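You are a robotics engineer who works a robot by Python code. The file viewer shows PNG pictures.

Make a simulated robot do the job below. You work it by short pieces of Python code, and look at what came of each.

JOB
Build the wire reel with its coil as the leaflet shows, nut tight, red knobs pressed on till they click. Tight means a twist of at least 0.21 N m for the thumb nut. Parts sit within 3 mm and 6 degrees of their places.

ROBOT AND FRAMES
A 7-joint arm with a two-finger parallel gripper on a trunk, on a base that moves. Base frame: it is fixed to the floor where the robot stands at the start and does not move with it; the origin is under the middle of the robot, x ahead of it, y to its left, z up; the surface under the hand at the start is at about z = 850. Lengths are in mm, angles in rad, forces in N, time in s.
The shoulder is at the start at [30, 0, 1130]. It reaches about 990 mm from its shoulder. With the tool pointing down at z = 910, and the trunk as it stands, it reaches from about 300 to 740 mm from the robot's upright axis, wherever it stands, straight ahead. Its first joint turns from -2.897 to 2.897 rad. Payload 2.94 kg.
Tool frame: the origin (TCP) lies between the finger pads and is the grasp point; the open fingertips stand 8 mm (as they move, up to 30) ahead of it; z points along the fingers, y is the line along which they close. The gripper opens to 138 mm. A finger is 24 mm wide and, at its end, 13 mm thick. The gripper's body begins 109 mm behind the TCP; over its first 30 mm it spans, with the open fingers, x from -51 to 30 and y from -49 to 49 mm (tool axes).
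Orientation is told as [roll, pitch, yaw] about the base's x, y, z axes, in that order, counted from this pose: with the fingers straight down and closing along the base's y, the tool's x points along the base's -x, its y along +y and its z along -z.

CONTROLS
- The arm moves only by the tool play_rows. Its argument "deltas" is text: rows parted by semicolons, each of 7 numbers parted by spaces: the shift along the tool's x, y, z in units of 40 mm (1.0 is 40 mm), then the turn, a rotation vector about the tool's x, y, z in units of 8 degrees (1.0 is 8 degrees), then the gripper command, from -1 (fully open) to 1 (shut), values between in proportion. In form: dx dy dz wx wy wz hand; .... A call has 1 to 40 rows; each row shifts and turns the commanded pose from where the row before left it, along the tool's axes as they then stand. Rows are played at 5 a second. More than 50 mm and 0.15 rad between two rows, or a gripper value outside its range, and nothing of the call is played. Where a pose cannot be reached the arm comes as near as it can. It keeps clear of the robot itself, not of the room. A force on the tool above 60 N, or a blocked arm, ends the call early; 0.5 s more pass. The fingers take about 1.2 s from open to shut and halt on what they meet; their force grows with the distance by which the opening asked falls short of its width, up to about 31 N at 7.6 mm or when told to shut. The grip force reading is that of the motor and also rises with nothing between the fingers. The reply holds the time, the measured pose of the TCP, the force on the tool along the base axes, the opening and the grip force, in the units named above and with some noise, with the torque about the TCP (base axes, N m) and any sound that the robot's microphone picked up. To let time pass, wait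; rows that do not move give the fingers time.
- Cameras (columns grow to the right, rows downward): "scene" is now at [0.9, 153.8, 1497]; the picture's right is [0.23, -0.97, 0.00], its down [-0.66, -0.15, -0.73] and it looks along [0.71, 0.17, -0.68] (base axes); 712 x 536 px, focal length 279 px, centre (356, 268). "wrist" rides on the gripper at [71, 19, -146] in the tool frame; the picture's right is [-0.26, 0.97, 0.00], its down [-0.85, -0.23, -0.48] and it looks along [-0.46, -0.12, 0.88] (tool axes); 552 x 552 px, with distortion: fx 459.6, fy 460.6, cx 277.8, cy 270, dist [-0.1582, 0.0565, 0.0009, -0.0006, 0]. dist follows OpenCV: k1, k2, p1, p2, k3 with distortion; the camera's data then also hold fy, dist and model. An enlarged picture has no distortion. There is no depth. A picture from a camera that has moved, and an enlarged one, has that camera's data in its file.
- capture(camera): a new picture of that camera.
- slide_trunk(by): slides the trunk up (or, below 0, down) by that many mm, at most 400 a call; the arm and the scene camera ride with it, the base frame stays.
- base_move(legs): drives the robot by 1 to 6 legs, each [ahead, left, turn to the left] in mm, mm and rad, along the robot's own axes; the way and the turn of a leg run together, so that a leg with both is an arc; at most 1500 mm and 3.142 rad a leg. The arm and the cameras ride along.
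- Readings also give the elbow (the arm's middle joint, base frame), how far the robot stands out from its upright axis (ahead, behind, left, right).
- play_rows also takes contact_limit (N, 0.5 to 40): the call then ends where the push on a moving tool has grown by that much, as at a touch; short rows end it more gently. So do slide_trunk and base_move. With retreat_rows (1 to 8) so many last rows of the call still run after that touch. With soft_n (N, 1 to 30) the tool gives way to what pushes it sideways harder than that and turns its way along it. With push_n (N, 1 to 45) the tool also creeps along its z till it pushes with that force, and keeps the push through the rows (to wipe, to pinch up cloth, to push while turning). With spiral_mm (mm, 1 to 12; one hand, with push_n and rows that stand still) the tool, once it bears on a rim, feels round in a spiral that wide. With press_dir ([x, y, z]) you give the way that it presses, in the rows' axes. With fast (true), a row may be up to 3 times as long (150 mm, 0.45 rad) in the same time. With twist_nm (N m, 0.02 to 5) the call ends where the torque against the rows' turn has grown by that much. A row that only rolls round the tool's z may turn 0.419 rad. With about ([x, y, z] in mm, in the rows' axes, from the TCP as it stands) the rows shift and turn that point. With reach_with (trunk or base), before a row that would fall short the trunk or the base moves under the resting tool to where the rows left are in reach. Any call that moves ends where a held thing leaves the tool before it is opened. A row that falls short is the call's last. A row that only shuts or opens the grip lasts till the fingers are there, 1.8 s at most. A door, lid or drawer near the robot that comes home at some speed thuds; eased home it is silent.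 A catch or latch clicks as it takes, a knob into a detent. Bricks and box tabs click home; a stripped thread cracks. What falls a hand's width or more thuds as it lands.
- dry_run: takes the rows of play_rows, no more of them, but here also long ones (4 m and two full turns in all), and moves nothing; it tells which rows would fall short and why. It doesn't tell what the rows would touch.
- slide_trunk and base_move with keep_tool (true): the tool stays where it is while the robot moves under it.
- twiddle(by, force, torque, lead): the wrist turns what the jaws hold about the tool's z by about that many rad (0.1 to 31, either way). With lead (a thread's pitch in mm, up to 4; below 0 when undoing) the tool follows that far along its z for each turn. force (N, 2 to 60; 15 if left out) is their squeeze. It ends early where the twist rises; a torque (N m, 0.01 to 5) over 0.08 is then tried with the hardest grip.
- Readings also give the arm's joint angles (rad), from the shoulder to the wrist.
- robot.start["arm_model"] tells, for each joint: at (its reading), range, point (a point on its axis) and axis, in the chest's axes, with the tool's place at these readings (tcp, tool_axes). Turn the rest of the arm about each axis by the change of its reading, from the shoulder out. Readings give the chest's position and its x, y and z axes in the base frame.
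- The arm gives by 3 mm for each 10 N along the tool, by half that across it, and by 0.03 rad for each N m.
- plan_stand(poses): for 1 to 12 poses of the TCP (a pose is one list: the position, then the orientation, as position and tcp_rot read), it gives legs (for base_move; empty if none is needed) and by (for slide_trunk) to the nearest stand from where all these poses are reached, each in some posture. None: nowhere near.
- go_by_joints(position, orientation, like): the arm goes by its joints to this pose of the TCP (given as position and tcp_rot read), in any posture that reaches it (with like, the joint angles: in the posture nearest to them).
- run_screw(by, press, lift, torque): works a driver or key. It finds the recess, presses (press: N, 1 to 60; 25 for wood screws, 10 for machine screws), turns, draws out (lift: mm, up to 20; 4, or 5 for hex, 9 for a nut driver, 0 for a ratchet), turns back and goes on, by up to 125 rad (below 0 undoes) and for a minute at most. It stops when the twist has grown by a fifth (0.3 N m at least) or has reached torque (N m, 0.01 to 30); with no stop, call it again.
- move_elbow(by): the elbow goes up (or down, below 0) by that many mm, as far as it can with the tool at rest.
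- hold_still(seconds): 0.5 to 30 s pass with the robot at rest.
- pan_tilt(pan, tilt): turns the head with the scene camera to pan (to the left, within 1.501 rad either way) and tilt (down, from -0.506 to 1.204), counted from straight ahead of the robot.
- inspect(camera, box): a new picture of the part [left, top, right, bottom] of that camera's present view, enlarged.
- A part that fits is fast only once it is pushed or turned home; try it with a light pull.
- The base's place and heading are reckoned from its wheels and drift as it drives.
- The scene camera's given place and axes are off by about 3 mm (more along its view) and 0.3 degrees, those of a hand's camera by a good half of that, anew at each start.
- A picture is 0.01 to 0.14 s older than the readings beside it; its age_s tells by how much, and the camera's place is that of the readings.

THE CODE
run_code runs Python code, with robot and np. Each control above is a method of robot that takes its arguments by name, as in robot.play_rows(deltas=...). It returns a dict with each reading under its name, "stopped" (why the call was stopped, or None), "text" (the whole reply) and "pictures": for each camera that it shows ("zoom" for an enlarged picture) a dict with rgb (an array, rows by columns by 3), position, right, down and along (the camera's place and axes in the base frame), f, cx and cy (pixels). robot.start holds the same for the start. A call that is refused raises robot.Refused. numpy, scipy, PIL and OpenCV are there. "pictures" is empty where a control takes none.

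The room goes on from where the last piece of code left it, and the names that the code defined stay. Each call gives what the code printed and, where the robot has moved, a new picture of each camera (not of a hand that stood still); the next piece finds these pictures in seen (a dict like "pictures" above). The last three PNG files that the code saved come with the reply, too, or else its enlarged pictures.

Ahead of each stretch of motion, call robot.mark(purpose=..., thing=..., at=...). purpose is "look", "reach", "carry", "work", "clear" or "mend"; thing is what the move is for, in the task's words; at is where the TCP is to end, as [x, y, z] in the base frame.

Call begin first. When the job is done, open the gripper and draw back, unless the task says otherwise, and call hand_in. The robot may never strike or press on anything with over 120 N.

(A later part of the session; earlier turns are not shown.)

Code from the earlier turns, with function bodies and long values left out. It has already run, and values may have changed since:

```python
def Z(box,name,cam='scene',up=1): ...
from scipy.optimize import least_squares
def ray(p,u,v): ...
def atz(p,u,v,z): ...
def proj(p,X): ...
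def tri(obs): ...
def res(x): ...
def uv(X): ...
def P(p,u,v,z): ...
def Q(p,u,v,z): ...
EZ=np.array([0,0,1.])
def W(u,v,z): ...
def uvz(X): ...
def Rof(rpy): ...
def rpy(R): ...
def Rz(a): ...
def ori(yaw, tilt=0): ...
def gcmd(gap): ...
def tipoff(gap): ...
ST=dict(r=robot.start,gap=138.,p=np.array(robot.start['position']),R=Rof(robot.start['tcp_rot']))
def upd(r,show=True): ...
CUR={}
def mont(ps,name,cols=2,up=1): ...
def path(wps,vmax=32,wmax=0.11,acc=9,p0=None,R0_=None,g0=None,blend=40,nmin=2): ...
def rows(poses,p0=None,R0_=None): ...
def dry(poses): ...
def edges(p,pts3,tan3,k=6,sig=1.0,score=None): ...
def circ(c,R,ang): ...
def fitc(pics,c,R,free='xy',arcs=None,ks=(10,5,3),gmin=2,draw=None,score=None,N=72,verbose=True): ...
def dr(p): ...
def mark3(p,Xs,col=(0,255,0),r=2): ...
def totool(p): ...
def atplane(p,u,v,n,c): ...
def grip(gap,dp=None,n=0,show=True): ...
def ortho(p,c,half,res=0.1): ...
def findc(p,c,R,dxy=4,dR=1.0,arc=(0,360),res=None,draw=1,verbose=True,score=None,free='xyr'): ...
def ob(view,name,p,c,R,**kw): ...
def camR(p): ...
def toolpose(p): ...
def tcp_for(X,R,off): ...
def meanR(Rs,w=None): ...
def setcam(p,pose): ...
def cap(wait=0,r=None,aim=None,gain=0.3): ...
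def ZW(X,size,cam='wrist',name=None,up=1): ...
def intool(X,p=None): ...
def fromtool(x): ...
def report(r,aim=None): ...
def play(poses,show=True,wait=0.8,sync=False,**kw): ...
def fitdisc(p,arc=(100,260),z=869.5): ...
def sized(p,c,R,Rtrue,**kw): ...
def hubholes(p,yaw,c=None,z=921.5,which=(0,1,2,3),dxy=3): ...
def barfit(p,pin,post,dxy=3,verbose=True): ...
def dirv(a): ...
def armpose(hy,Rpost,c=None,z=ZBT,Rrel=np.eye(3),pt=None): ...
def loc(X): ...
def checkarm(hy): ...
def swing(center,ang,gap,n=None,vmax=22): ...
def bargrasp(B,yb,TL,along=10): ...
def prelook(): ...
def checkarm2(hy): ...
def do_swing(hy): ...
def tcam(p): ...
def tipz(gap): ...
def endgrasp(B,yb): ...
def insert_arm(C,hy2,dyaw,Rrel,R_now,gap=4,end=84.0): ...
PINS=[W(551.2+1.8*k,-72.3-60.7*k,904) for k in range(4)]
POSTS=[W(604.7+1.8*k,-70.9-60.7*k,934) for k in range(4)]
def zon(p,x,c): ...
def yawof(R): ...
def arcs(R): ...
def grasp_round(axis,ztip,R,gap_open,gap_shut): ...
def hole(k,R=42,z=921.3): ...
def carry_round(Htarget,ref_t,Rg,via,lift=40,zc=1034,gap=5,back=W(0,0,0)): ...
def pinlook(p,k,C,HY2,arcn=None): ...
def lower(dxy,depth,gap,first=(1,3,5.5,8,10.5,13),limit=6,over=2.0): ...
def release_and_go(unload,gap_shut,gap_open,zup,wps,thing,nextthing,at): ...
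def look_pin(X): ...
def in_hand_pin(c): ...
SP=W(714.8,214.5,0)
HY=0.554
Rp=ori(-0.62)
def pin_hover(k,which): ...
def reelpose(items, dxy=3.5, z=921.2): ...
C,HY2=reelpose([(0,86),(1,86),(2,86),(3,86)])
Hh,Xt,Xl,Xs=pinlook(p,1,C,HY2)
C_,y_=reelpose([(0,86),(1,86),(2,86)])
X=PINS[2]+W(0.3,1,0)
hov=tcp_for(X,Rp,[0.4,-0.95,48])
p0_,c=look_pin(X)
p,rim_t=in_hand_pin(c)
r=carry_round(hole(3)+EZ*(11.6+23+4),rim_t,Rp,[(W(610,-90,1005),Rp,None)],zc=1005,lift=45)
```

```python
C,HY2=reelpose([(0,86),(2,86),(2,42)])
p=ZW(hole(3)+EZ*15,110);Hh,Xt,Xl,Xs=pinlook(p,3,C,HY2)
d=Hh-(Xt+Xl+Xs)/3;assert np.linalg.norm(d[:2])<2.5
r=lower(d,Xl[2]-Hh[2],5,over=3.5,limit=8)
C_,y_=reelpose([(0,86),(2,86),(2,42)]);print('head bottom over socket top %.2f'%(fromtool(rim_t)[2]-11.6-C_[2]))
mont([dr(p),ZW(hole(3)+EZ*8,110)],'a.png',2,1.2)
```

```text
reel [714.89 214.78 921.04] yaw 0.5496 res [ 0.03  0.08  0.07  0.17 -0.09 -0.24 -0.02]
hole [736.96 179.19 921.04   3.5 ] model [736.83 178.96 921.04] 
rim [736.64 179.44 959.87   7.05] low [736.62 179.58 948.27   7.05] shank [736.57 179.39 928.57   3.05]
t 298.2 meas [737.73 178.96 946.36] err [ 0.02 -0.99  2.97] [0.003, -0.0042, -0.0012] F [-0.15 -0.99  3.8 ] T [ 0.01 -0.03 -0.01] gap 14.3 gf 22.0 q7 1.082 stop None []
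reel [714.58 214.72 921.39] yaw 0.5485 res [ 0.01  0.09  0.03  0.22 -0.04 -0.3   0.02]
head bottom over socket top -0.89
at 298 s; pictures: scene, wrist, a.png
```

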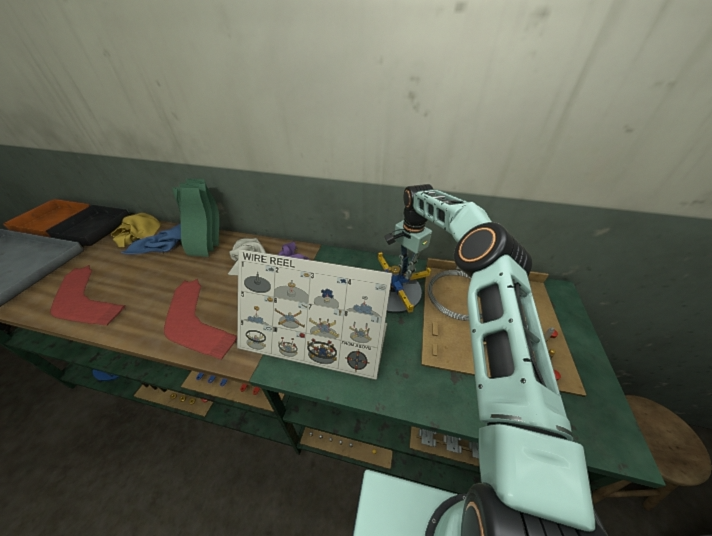

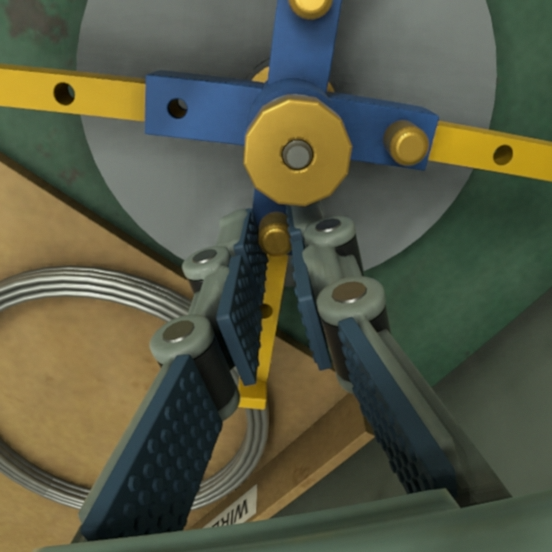

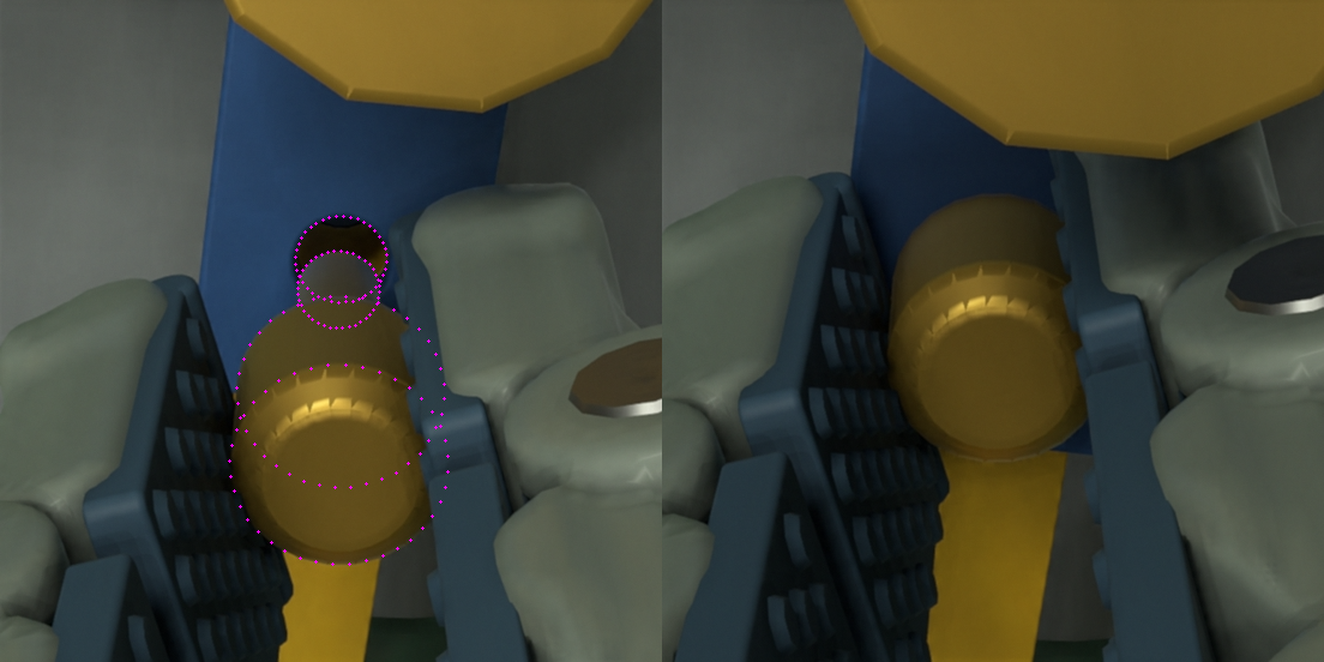

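```python
Rp=ori(0.25);X=PINS[3]+W(0.8,1,0);hov=tcp_for(X,Rp,[0.4,-0.95,48])
r=release_and_go(2.5,5,22,995,[(W(680,60,1010),ori(-0.35),26),(hov+W(5,25,38),Rp,26),(hov,Rp,26)],'pin','pin',X+EZ*10)
p0_,c=look_pin(X)
assert np.linalg.norm((c-X)[:2])<4
r=grasp_round(c,890.2,Rp,23,5);p,rim_t=in_hand_pin(c)
assert 12.5<r['finger_gap']<14.6
robot.mark(purpose='carry',thing='pin',at=(hole(2)+EZ*26).tolist())
r=carry_round(hole(2)+EZ*(11.6+23+4),rim_t,Rp,[(W(575,-170,1003),Rp,None)],zc=1003,lift=45)
mont([dr(p0_),dr(p),ZW(hole(2)+EZ*15,110)],'a.png',3)
```

```text
20 every row is in reach
t 303.4 meas [ 557.55 -251.1   953.32] err [-0.01  1.28  1.32] [0.0014, -0.0024, -0.0048] F [ 0.03  0.92 -0.1 ] T [-0.03  0.01  0.01] gap 25.7 gf 0.2 q7 -0.187 stop None []
holder foot [ 557.15 -252.88  865.      9.13] top [ 557.12 -252.79  888.9     9.  ] rim [ 557.24 -252.82  900.5     6.95]
t 305.6 meas [ 556.35 -251.05  914.78] err [-0.97  0.71  0.28] [0.0013, -0.0018, 0.0043] F [-0.19 -0.23 -0.11] T [-0.   -0.05  0.01] gap 13.9 gf 27.0 q7 -0.182 stop None []
rim in tool [-0.63 -1.08 13.98]
21 every row is in reach
t 310.3 meas [677.27 193.7  972.96] err [-0.94  0.4  -0.93] [0.0013, -0.0016, 0.0047] F [ 0.37  0.63 -1.  ] T [ 0.02 -0.01  0.03] gap 13.9 gf 27.1 q7 0.438 stop None []
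at 310 s; pictures: scene, wrist, a.png
```

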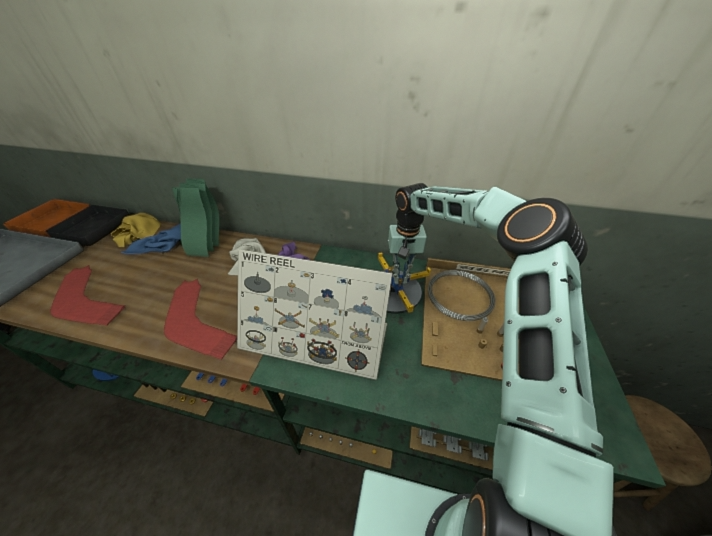

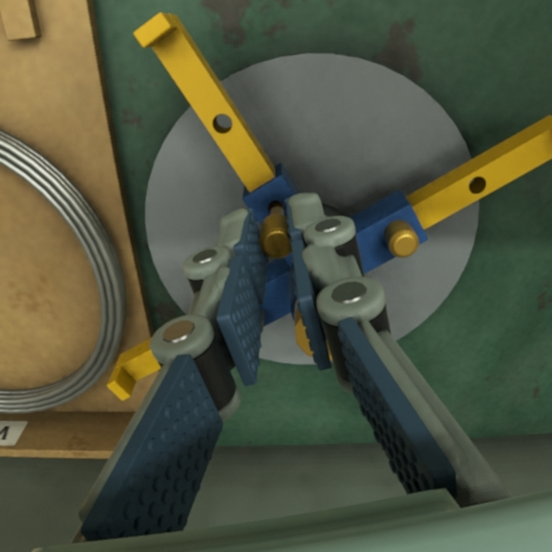

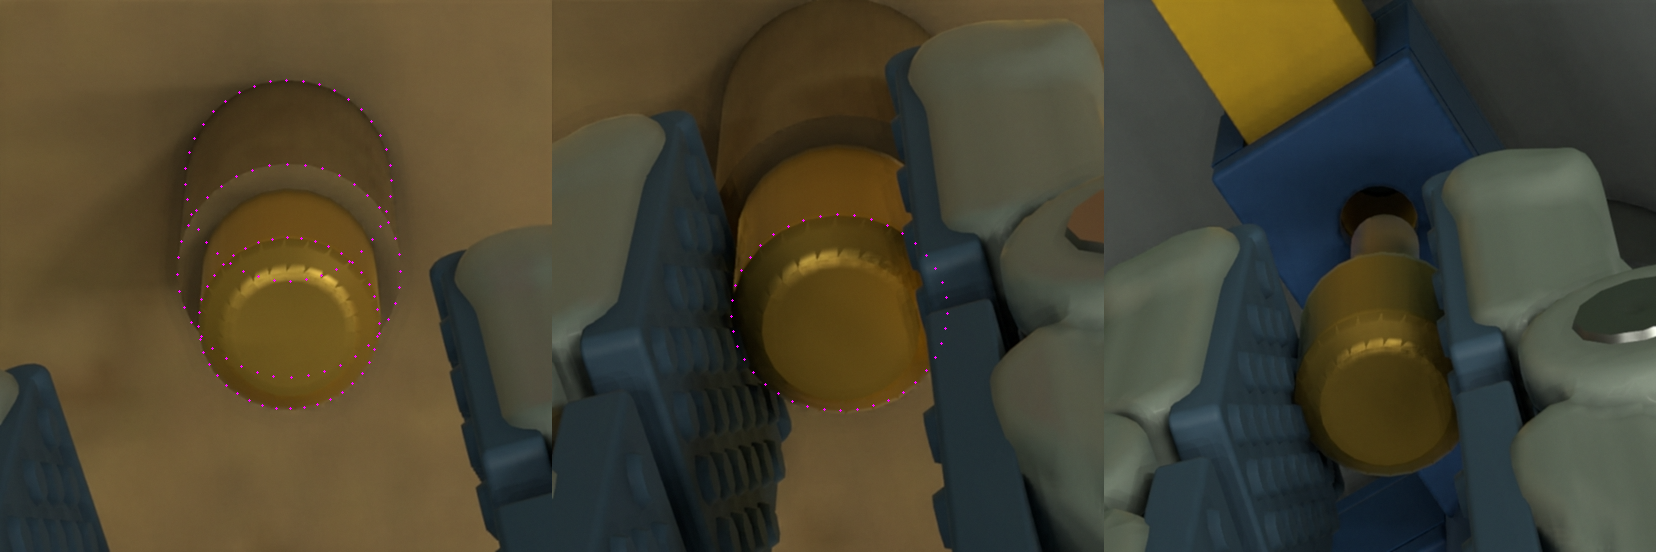

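```python
C,HY2=reelpose([(1,86),(2,86)])
p=ZW(hole(2)+EZ*15,110);Hh,Xt,Xl,Xs=pinlook(p,2,C,HY2)
d=Hh-(Xt+Xl+Xs)/3;assert np.linalg.norm(d[:2])<2.5
r=lower(d,Xl[2]-Hh[2],5,over=3.5,limit=8)
C_,y_=reelpose([(1,86),(2,86)]);print('head bottom over socket top %.2f'%(fromtool(rim_t)[2]-11.6-C_[2]))
mont([dr(p),ZW(hole(2)+EZ*8,110)],'a.png',2,1.2)
```

```text
reel [714.78 214.05 920.69] yaw 0.5491 res [ 0.01  0.   -0.01 -0.   -0.05]
hole [679.43 191.92 920.69   3.5 ] model [678.95 192.13 920.69] 
rim [678.78 192.55 959.62   7.15] low [678.6  192.58 948.02   6.95] shank [678.77 192.52 928.32   2.95]
t 312.8 meas [678.32 193.31 945.81] err [-0.32  0.52  3.04] [0.0031, -0.0038, 0.0028] F [-0.19  0.46  7.1 ] T [ 0.04 -0.03  0.  ] gap 13.9 gf 26.6 q7 0.44 stop None []
reel [714.23 215.21 920.69] yaw 0.5491 res [ 0.01  0.   -0.01 -0.   -0.05]
head bottom over socket top -0.46
at 313 s; pictures: scene, wrist, a.png
```

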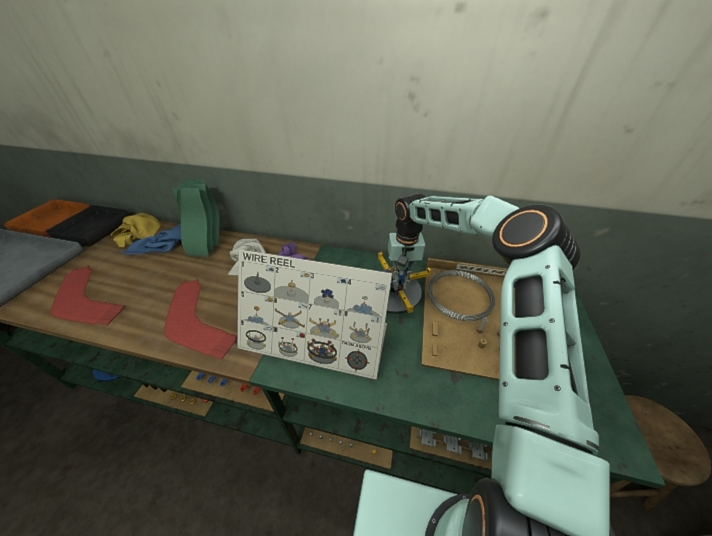

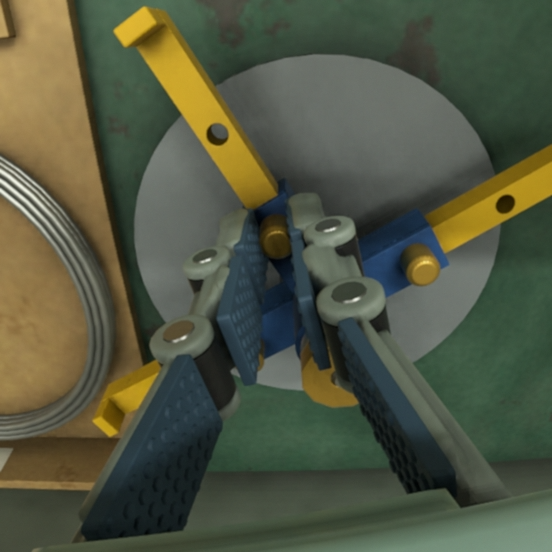

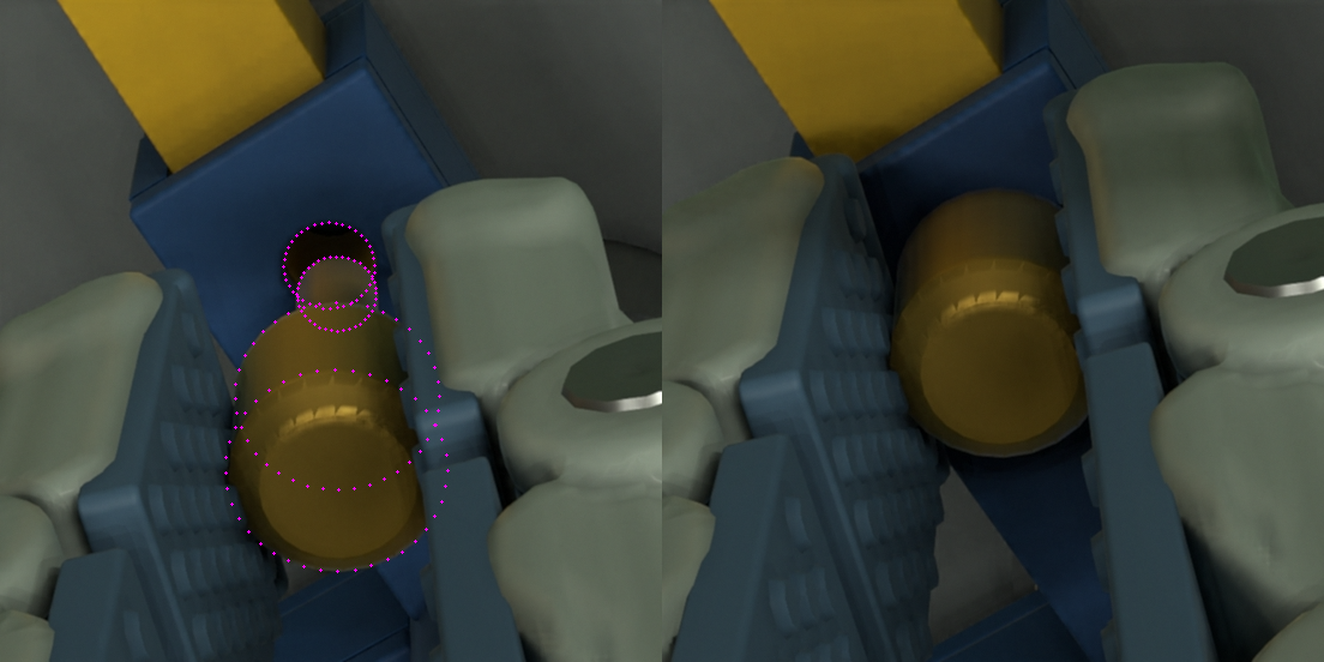

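```python
Rp=ori(0.33,0.26);X=POSTS[0]+W(1,-0.5,0);hov=tcp_for(X-EZ*20,Rp,[0.4,-0.95,55])
r=release_and_go(3.5,5,22,990,[(hov+W(5,60,30),ori(0.3,0.18),28),(hov,Rp,28)],'pin','post',X-EZ*10)
V31=dict(full=CUR['wrist']);p=V31['p']=ZW(X-EZ*32,130);near,far=arcs(ST['R'])
xb=findc(p,uvz(X*[1,1,0]+EZ*865),9.2,dR=.7,dxy=4,arc=near);c=W(*xb[:3])
xs=findc(p,(xb[0],xb[1],925.5),7.5,dR=.15,dxy=2,arc=(near[0]-40,near[1]+40));print(zon(p,xs,c))
xt=findc(p,(xb[0],xb[1],933.7),2.8,dR=.15,dxy=2);print(zon(p,xt,c))
xh=findc(p,(xb[0],xb[1],878),xb[3],dR=.15,dxy=2,arc=near);print(zon(p,xh,c))
mont([dr(p),ZW(X-EZ*30,50,'scene')],'a.png',2,1.4)
```

```text
14 every row is in reach
t 316.7 meas [592.12 -74.17 969.03] err [-0.27  0.78  1.78] [-0.0035, -0.0029, -0.0012] F [-1.02 -0.36  0.3 ] T [-0.02 -0.03  0.01] gap 27.8 gf 0.0 q7 0.175 stop None []
fit [603.53 -71.67 865.     9.02] med res 0.1 n 72
fit [602.53 -71.82 925.5    7.39] med res 0.14 n 70
(array([603.53, -71.65, 924.09]), np.float64(7.449141393103329))
fit [603.08 -71.72 933.7    2.78] med res 0.1 n 62
(array([603.53, -71.65, 933.09]), np.float64(2.789405008068228))
fit [604.02 -71.58 878.     8.99] med res 0.14 n 72
(array([603.53, -71.66, 878.88]), np.float64(8.95396366915924))
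at 317 s; pictures: scene, wrist, a.png
```

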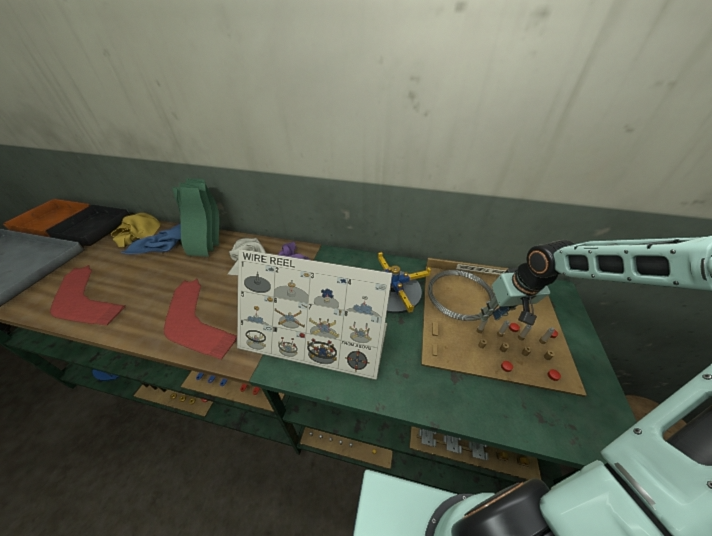

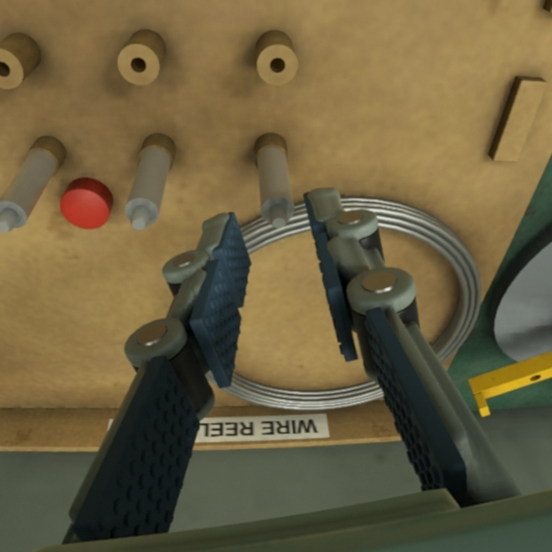

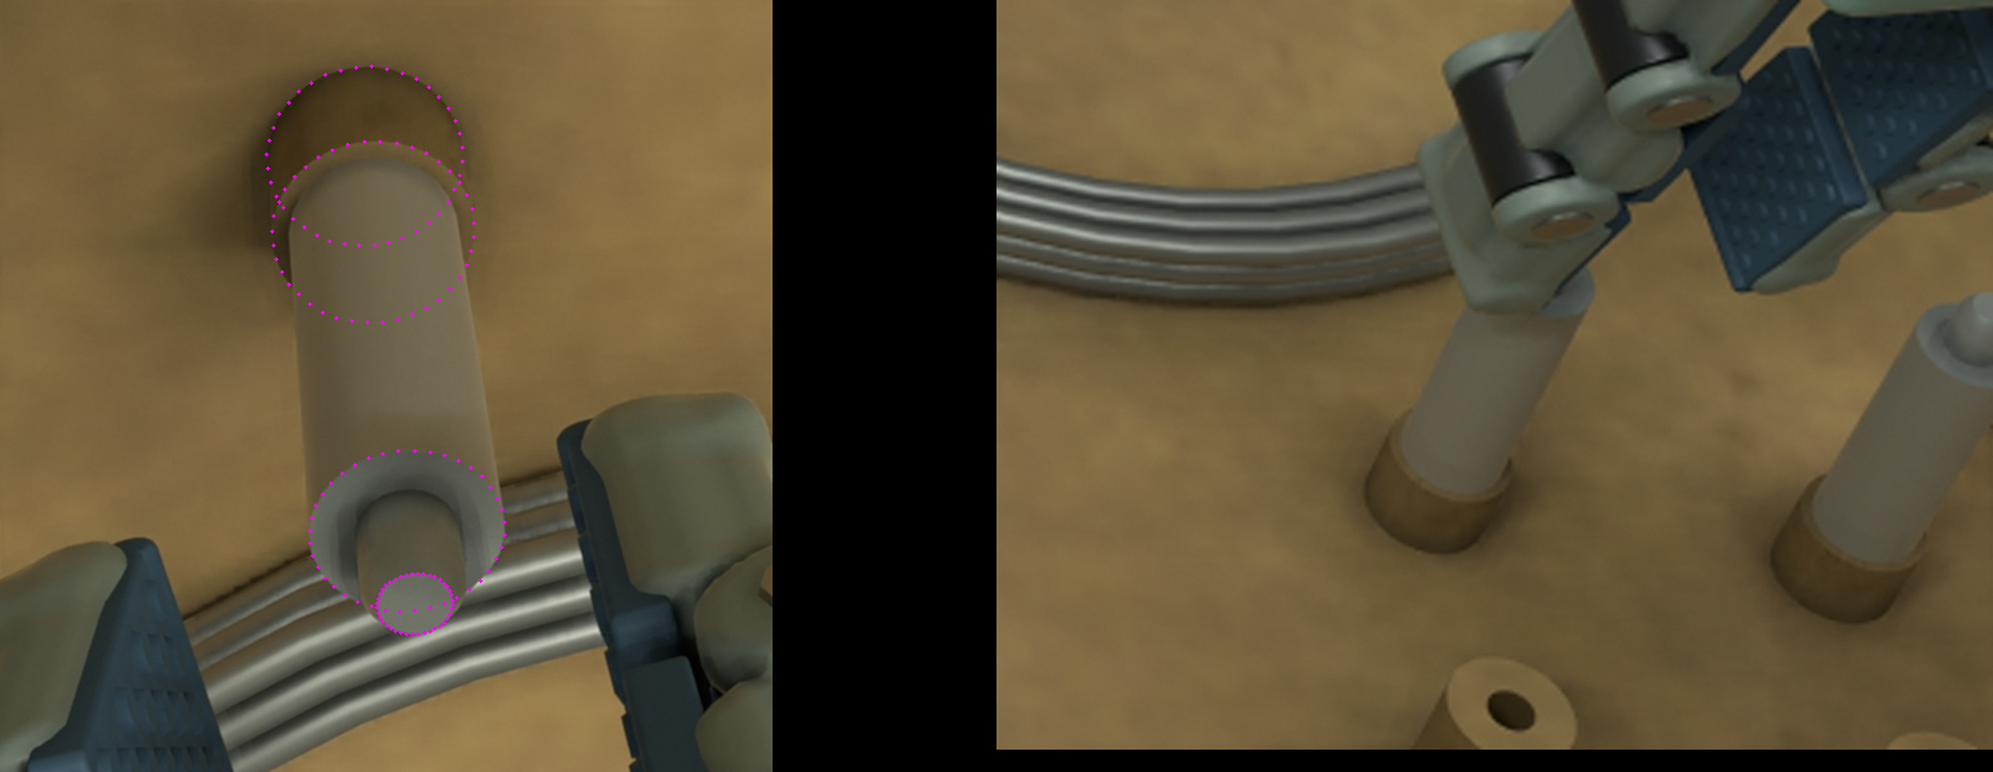

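```python
def grasp_round(axis,ztip,R,gap_open,gap_shut,mid=5):
    tl=np.arcsin(np.clip(np.linalg.norm(R[:2,2]),0,1));hd=dirv(yawof(R))
    X=axis*[1,1,0]+EZ*(ztip+12*np.sin(tl))+hd*mid*np.tan(tl)
    g=tcp_for(X,R,[0.45,-0.95,24.3])
    return play(path([(g,R,gap_open)],vmax=15,acc=5)+[(g,R,gap_shut),(g,R,gap_shut)])
def in_hand_post(c):
    near,far=arcs(ST['R']);p=ZW(c*[1,1,0]+EZ*905,150)
    xt=findc(p,(*uvz(c)[:2],933.0),2.8,dR=.1,dxy=2,verbose=False)
    xs=findc(p,(xt[0],xt[1],924.0),7.47,dR=.05,dxy=1,arc=(near[0]+25,near[1]-25),free='xy',verbose=False)
    xl=findc(p,(xt[0],xt[1],879.0),7.47,dR=.05,dxy=1.2,arc=near,free='xy',verbose=False)
    print('top',xt,'shoulder',xs,'foot',xl);return p,intool(W(*xt[:3])),intool(W(*xl[:3]))
r=grasp_round(c,899,Rp,25,4,mid=11);p,top_t,foot_t=in_hand_post(c)
mont([dr(p)],'b.png',1,1.3)
assert 13.5<r['finger_gap']<15.6
def phole(k): return hole(k,85.9,917.2)
SP=W(714.7,214.6,0);HY=0.549
robot.mark(purpose='carry',thing='post',at=(phole(0)+EZ*48).tolist())
r=carry_round(phole(0)+EZ*(14+5),foot_t,Rp,[(W(650,30,1025),Rp,None),(W(755,180,1040),None,None)],lift=30,zc=1035,gap=4)
mont([ZW(phole(0)+EZ*25,150),ZW(phole(0)+EZ*20,50,'scene')],'a.png',2,1.4)
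```

```text
t 318.9 meas [600.71 -71.73 926.38] err [ 0.22 -0.03  0.7 ] [0.0006, 0.002, -0.0008] F [0.53 0.06 0.05] T [ 0.01 -0.04 -0.02] gap 14.6 gf 30.2 q7 0.227 stop None []
top [604.27 -71.45 933.     2.79] shoulder [604.2  -71.43 924.     7.42] foot [604.24 -71.42 879.     7.52]
19 every row is in reach
t 323.2 meas [785.14 259.68 983.13] err [0.87 0.54 0.04] [-0.0006, 0.0022, -0.0024] F [-0.27  0.17  0.1 ] T [ 0.02 -0.   -0.02] gap 14.6 gf 30.6 q7 0.284 stop None []
at 323 s; pictures: scene, wrist, b.png, a.png
```

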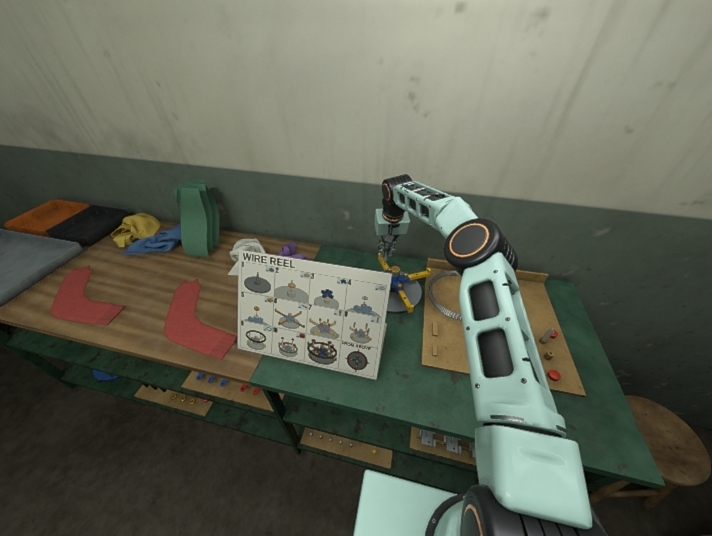

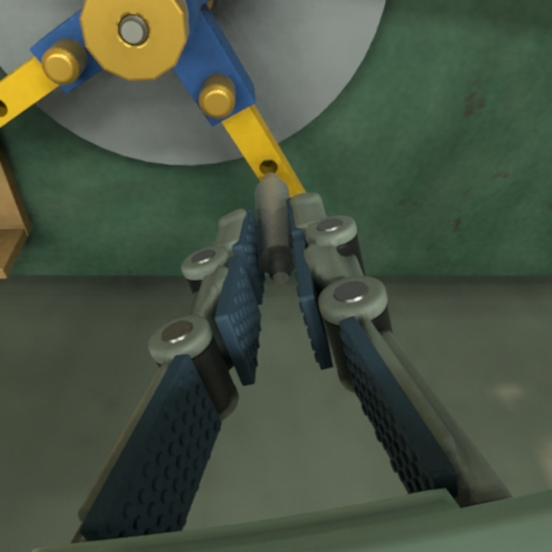

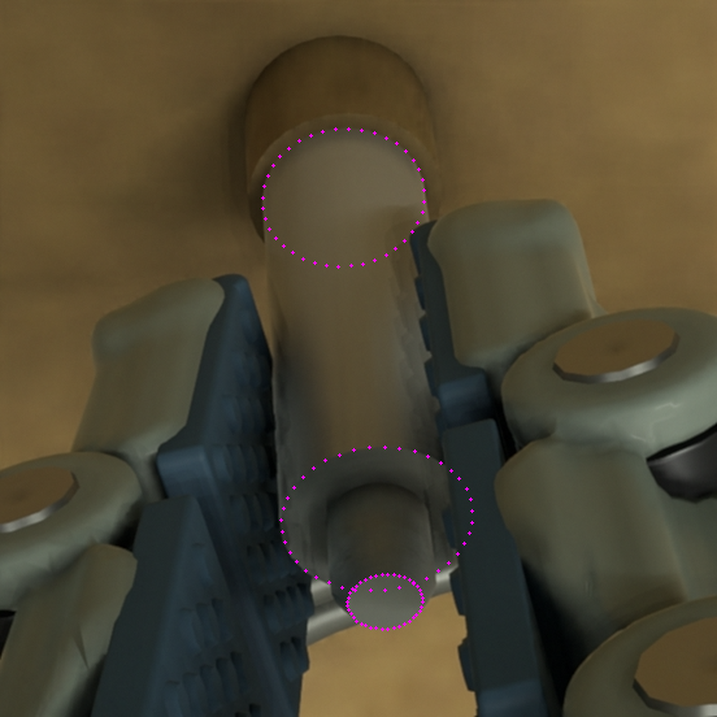

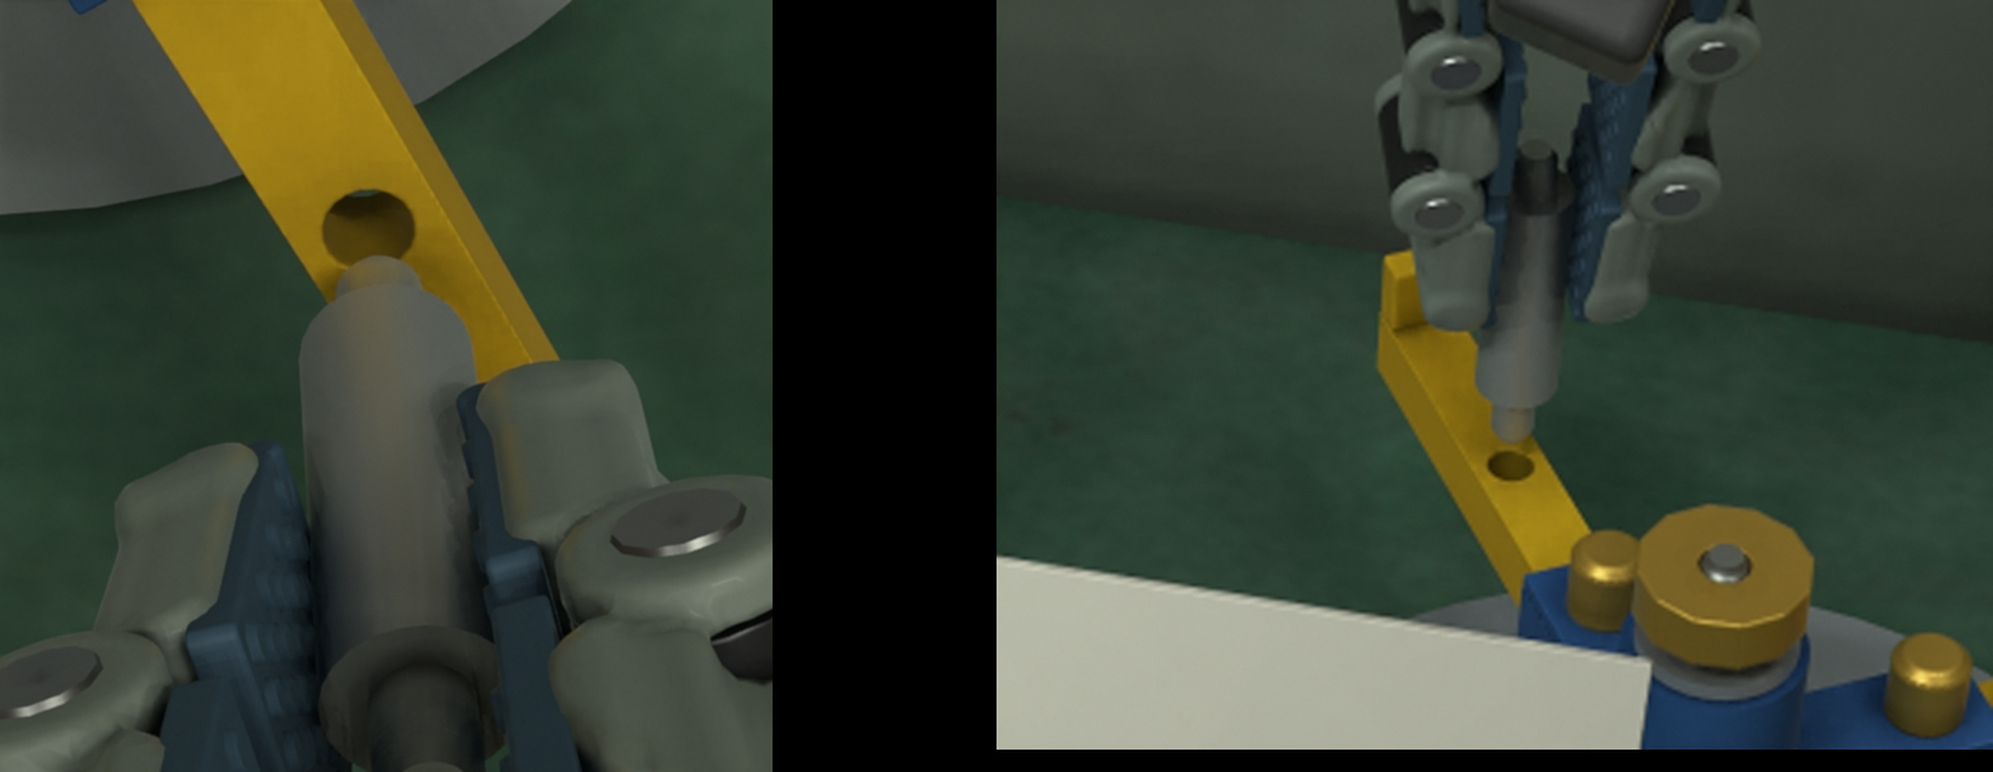

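```python
def reelpose(items,dxy=3.5,z=921.2):
    obs=[]
    for k,R in items:
        dz,rad={42:(0,3.6),86:(-4.0,4.22),0:(49.9,2.96)}[R];X=SP+dirv(HY+k*np.pi/2)*R+EZ*(z+dz);p=ZW(X,92)
        x=findc(p,uvz(X),rad,dR=.12,dxy=dxy,verbose=False);obs.append((k,85.9 if R==86 else R,dz,p,proj(p,W(*x[:3]))))
    def res(x): return np.concatenate([(proj(p,W(x[0],x[1],x[2]+dz)+dirv(x[3]+k*np.pi/2)*R)-q)/p['f']*200 for k,R,dz,p,q in obs]+[[(x[2]-z)*0.1]])
    s=least_squares(res,[*uvz(SP)[:2],z,HY]);print('reel',s.x[:3],'yaw %.4f'%s.x[3],'res',np.round(s.fun,2));return W(*s.x[:3]),s.x[3]
def postlook(k,C,HY2):
    near,far=arcs(ST['R']);p=ZW(phole(k)+EZ*28,170);Hh=C+dirv(HY2+k*np.pi/2)*85.9-EZ*4
    xh=findc(p,uvz(Hh),4.22,dR=.1,dxy=1.5,arc=(near[0]-40,near[1]+40),verbose=False,free='xy')
    xt=findc(p,uvz(fromtool(top_t)),2.8,dR=.1,dxy=1.5,verbose=False)
    xl=findc(p,uvz(fromtool(foot_t)),7.47,dR=.05,dxy=1.5,arc=(near[0]-10,near[1]+10),free='xy',verbose=False)
    print('hole',xh,'model',uvz(Hh),'\ntop',xt,'foot',xl,'moved',intool(W(*xl[:3]))-foot_t);return p,W(*xh[:3]),W(*xt[:3]),W(*xl[:3])
C,HY2=reelpose([(0,86),(0,0)]);cd=fitdisc(ZW(SP+EZ*869,460),arc=(-60,100))
p,Hh,Xt,Xl=postlook(0,C,HY2)
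mont([dr(p)],'a.png',1,1.4)
```

```text
reel [713.13 213.97 921.63] yaw 0.5507 res [-0.01 -0.01  0.    0.    0.04]
disc [713.27 213.49 869.5  100.36] scaled [713.16 213.58 870.25]
hole [786.33 258.94 917.63   4.22] model [786.33 258.92 917.63] 
top [788.22 259.6  990.21   2.8 ] foot [788.14 259.57 936.21   7.52] moved [ 0.06  0.02 -0.02]
at 323 s; pictures: a.png
```

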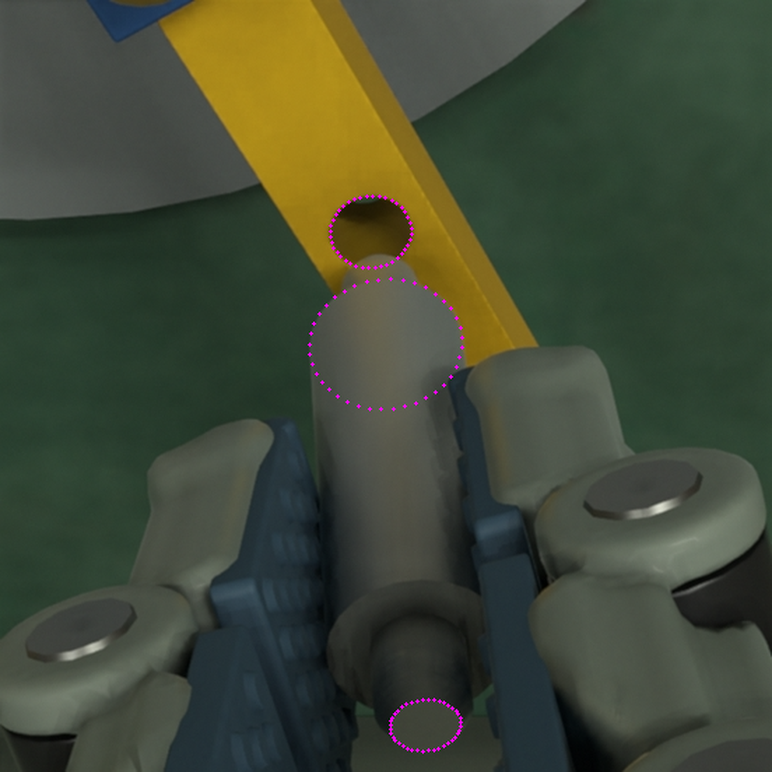

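```python
r=lower(Hh-Xl,Xl[2]-Hh[2],4,first=(1,3,5,7,9,11.5),over=3.5,limit=8)
C_,y_=reelpose([(0,0),(3,86)]);print('foot over arm top %.2f'%(fromtool(foot_t)[2]-(C_[2]-4)),uvz(fromtool(foot_t)))
mont([ZW(phole(0)+EZ*10,110),ZW(phole(0)+EZ*15,40,'scene')],'a.png',2,1.3)
```

```text
t 325.3 meas [783.24 258.44 962.13] err [ 0.52 -0.23  1.11] [-0.0001, 0.0007, -0.001] F [ 1.16 -0.29  1.3 ] T [-0.01 -0.02  0.02] gap 14.6 gf 31.0 q7 0.309 stop None []
Traceback (most recent call last):
  File "code97", line 6, in reelpose
    x=findc(p,uvz(X),rad,dR=.12,dxy=dxy,verbose=False);obs.append((k,85.9 if R==86 else R,dz,p,proj(p,W(*x[:3]))))
  File "code22", line 21, in findc
    return fitc(p,(best[1],best[2],c[2]),best[3],free,arcs=arc,ks=(3.5,2.5),gmin=1,draw=draw,verbose=verbose,score=score)
  File "code12", line 40, in fitc
    s=least_squares(res,x[idx],loss='cauchy',f_scale=max(.5,k/6));x[idx]=s.x
  File "code12", line 39, in res
    return np.concatenate([((np.atleast_2d(proj(p,circ(W(*xx[:3]),xx[3],a)[0]))-q)*n).sum(1) for p,a,q,n in E])
           ~~~~~~~~~~~~~~^^^^^^^^^^^^^^^^^^^^^^^^^^^^^^^^^^^^^^^^^^^^^^^^^^^^^^^^^^^^^^^^^^^^^^^^^^^^^^^^^^^^^^
ValueError: need at least one array to concatenate
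at 325 s; pictures: scene, wrist, 606_zoom.png, 607_zoom.png
```

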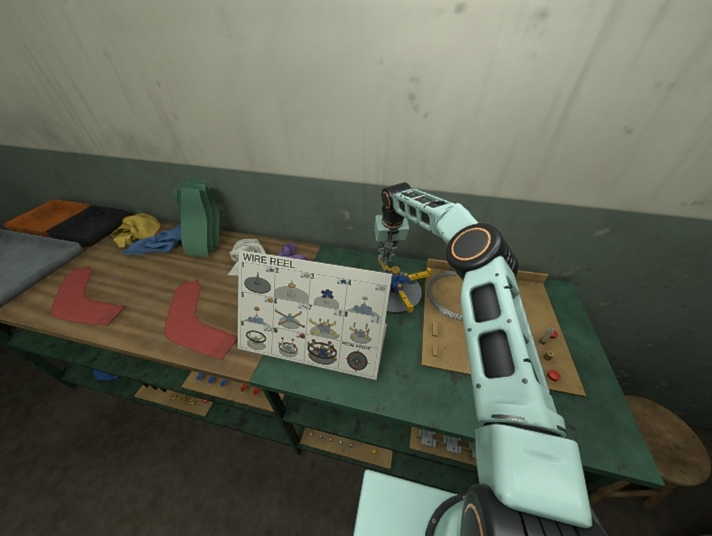

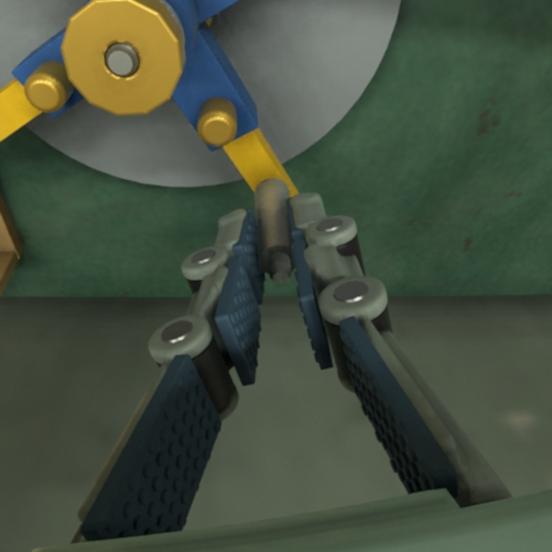

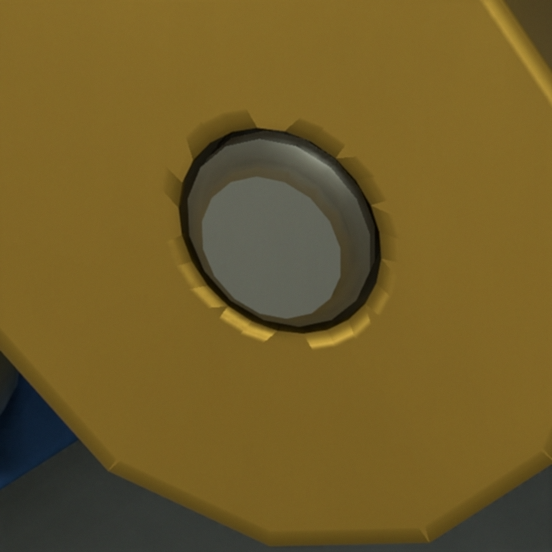

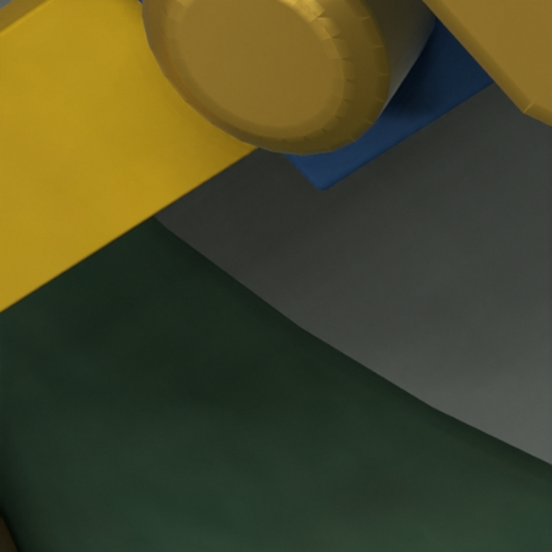

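```python
p0=ST['p'].copy();R_=ST['R'];zs0=ZW(phole(0)+EZ*15,40,'scene');zw0=ZW(phole(0)+EZ*10,110)
robot.mark(purpose='work',thing='post',at=(p0-EZ*1).tolist())
r=play([(p0-EZ*z,R_,4) for z in(2,4,6,8,8)],wait=0.3)
mont([zs0,ZW(phole(0)+EZ*15,40,'scene')],'a.png',2,1.2);mont([zw0,ZW(phole(0)+EZ*10,110)],'b.png',2,1.2)
```

```text
t 326.4 meas [782.21 259.18 961.01] err [-0.67  0.58  7.65] [0.0022, -0.0032, -0.0025] F [-0.8  0.1 12.8] T [-0.07  0.02  0.03] gap 14.6 gf 31.0 q7 0.309 stop None []
at 326 s; pictures: scene, wrist, a.png, b.png
```

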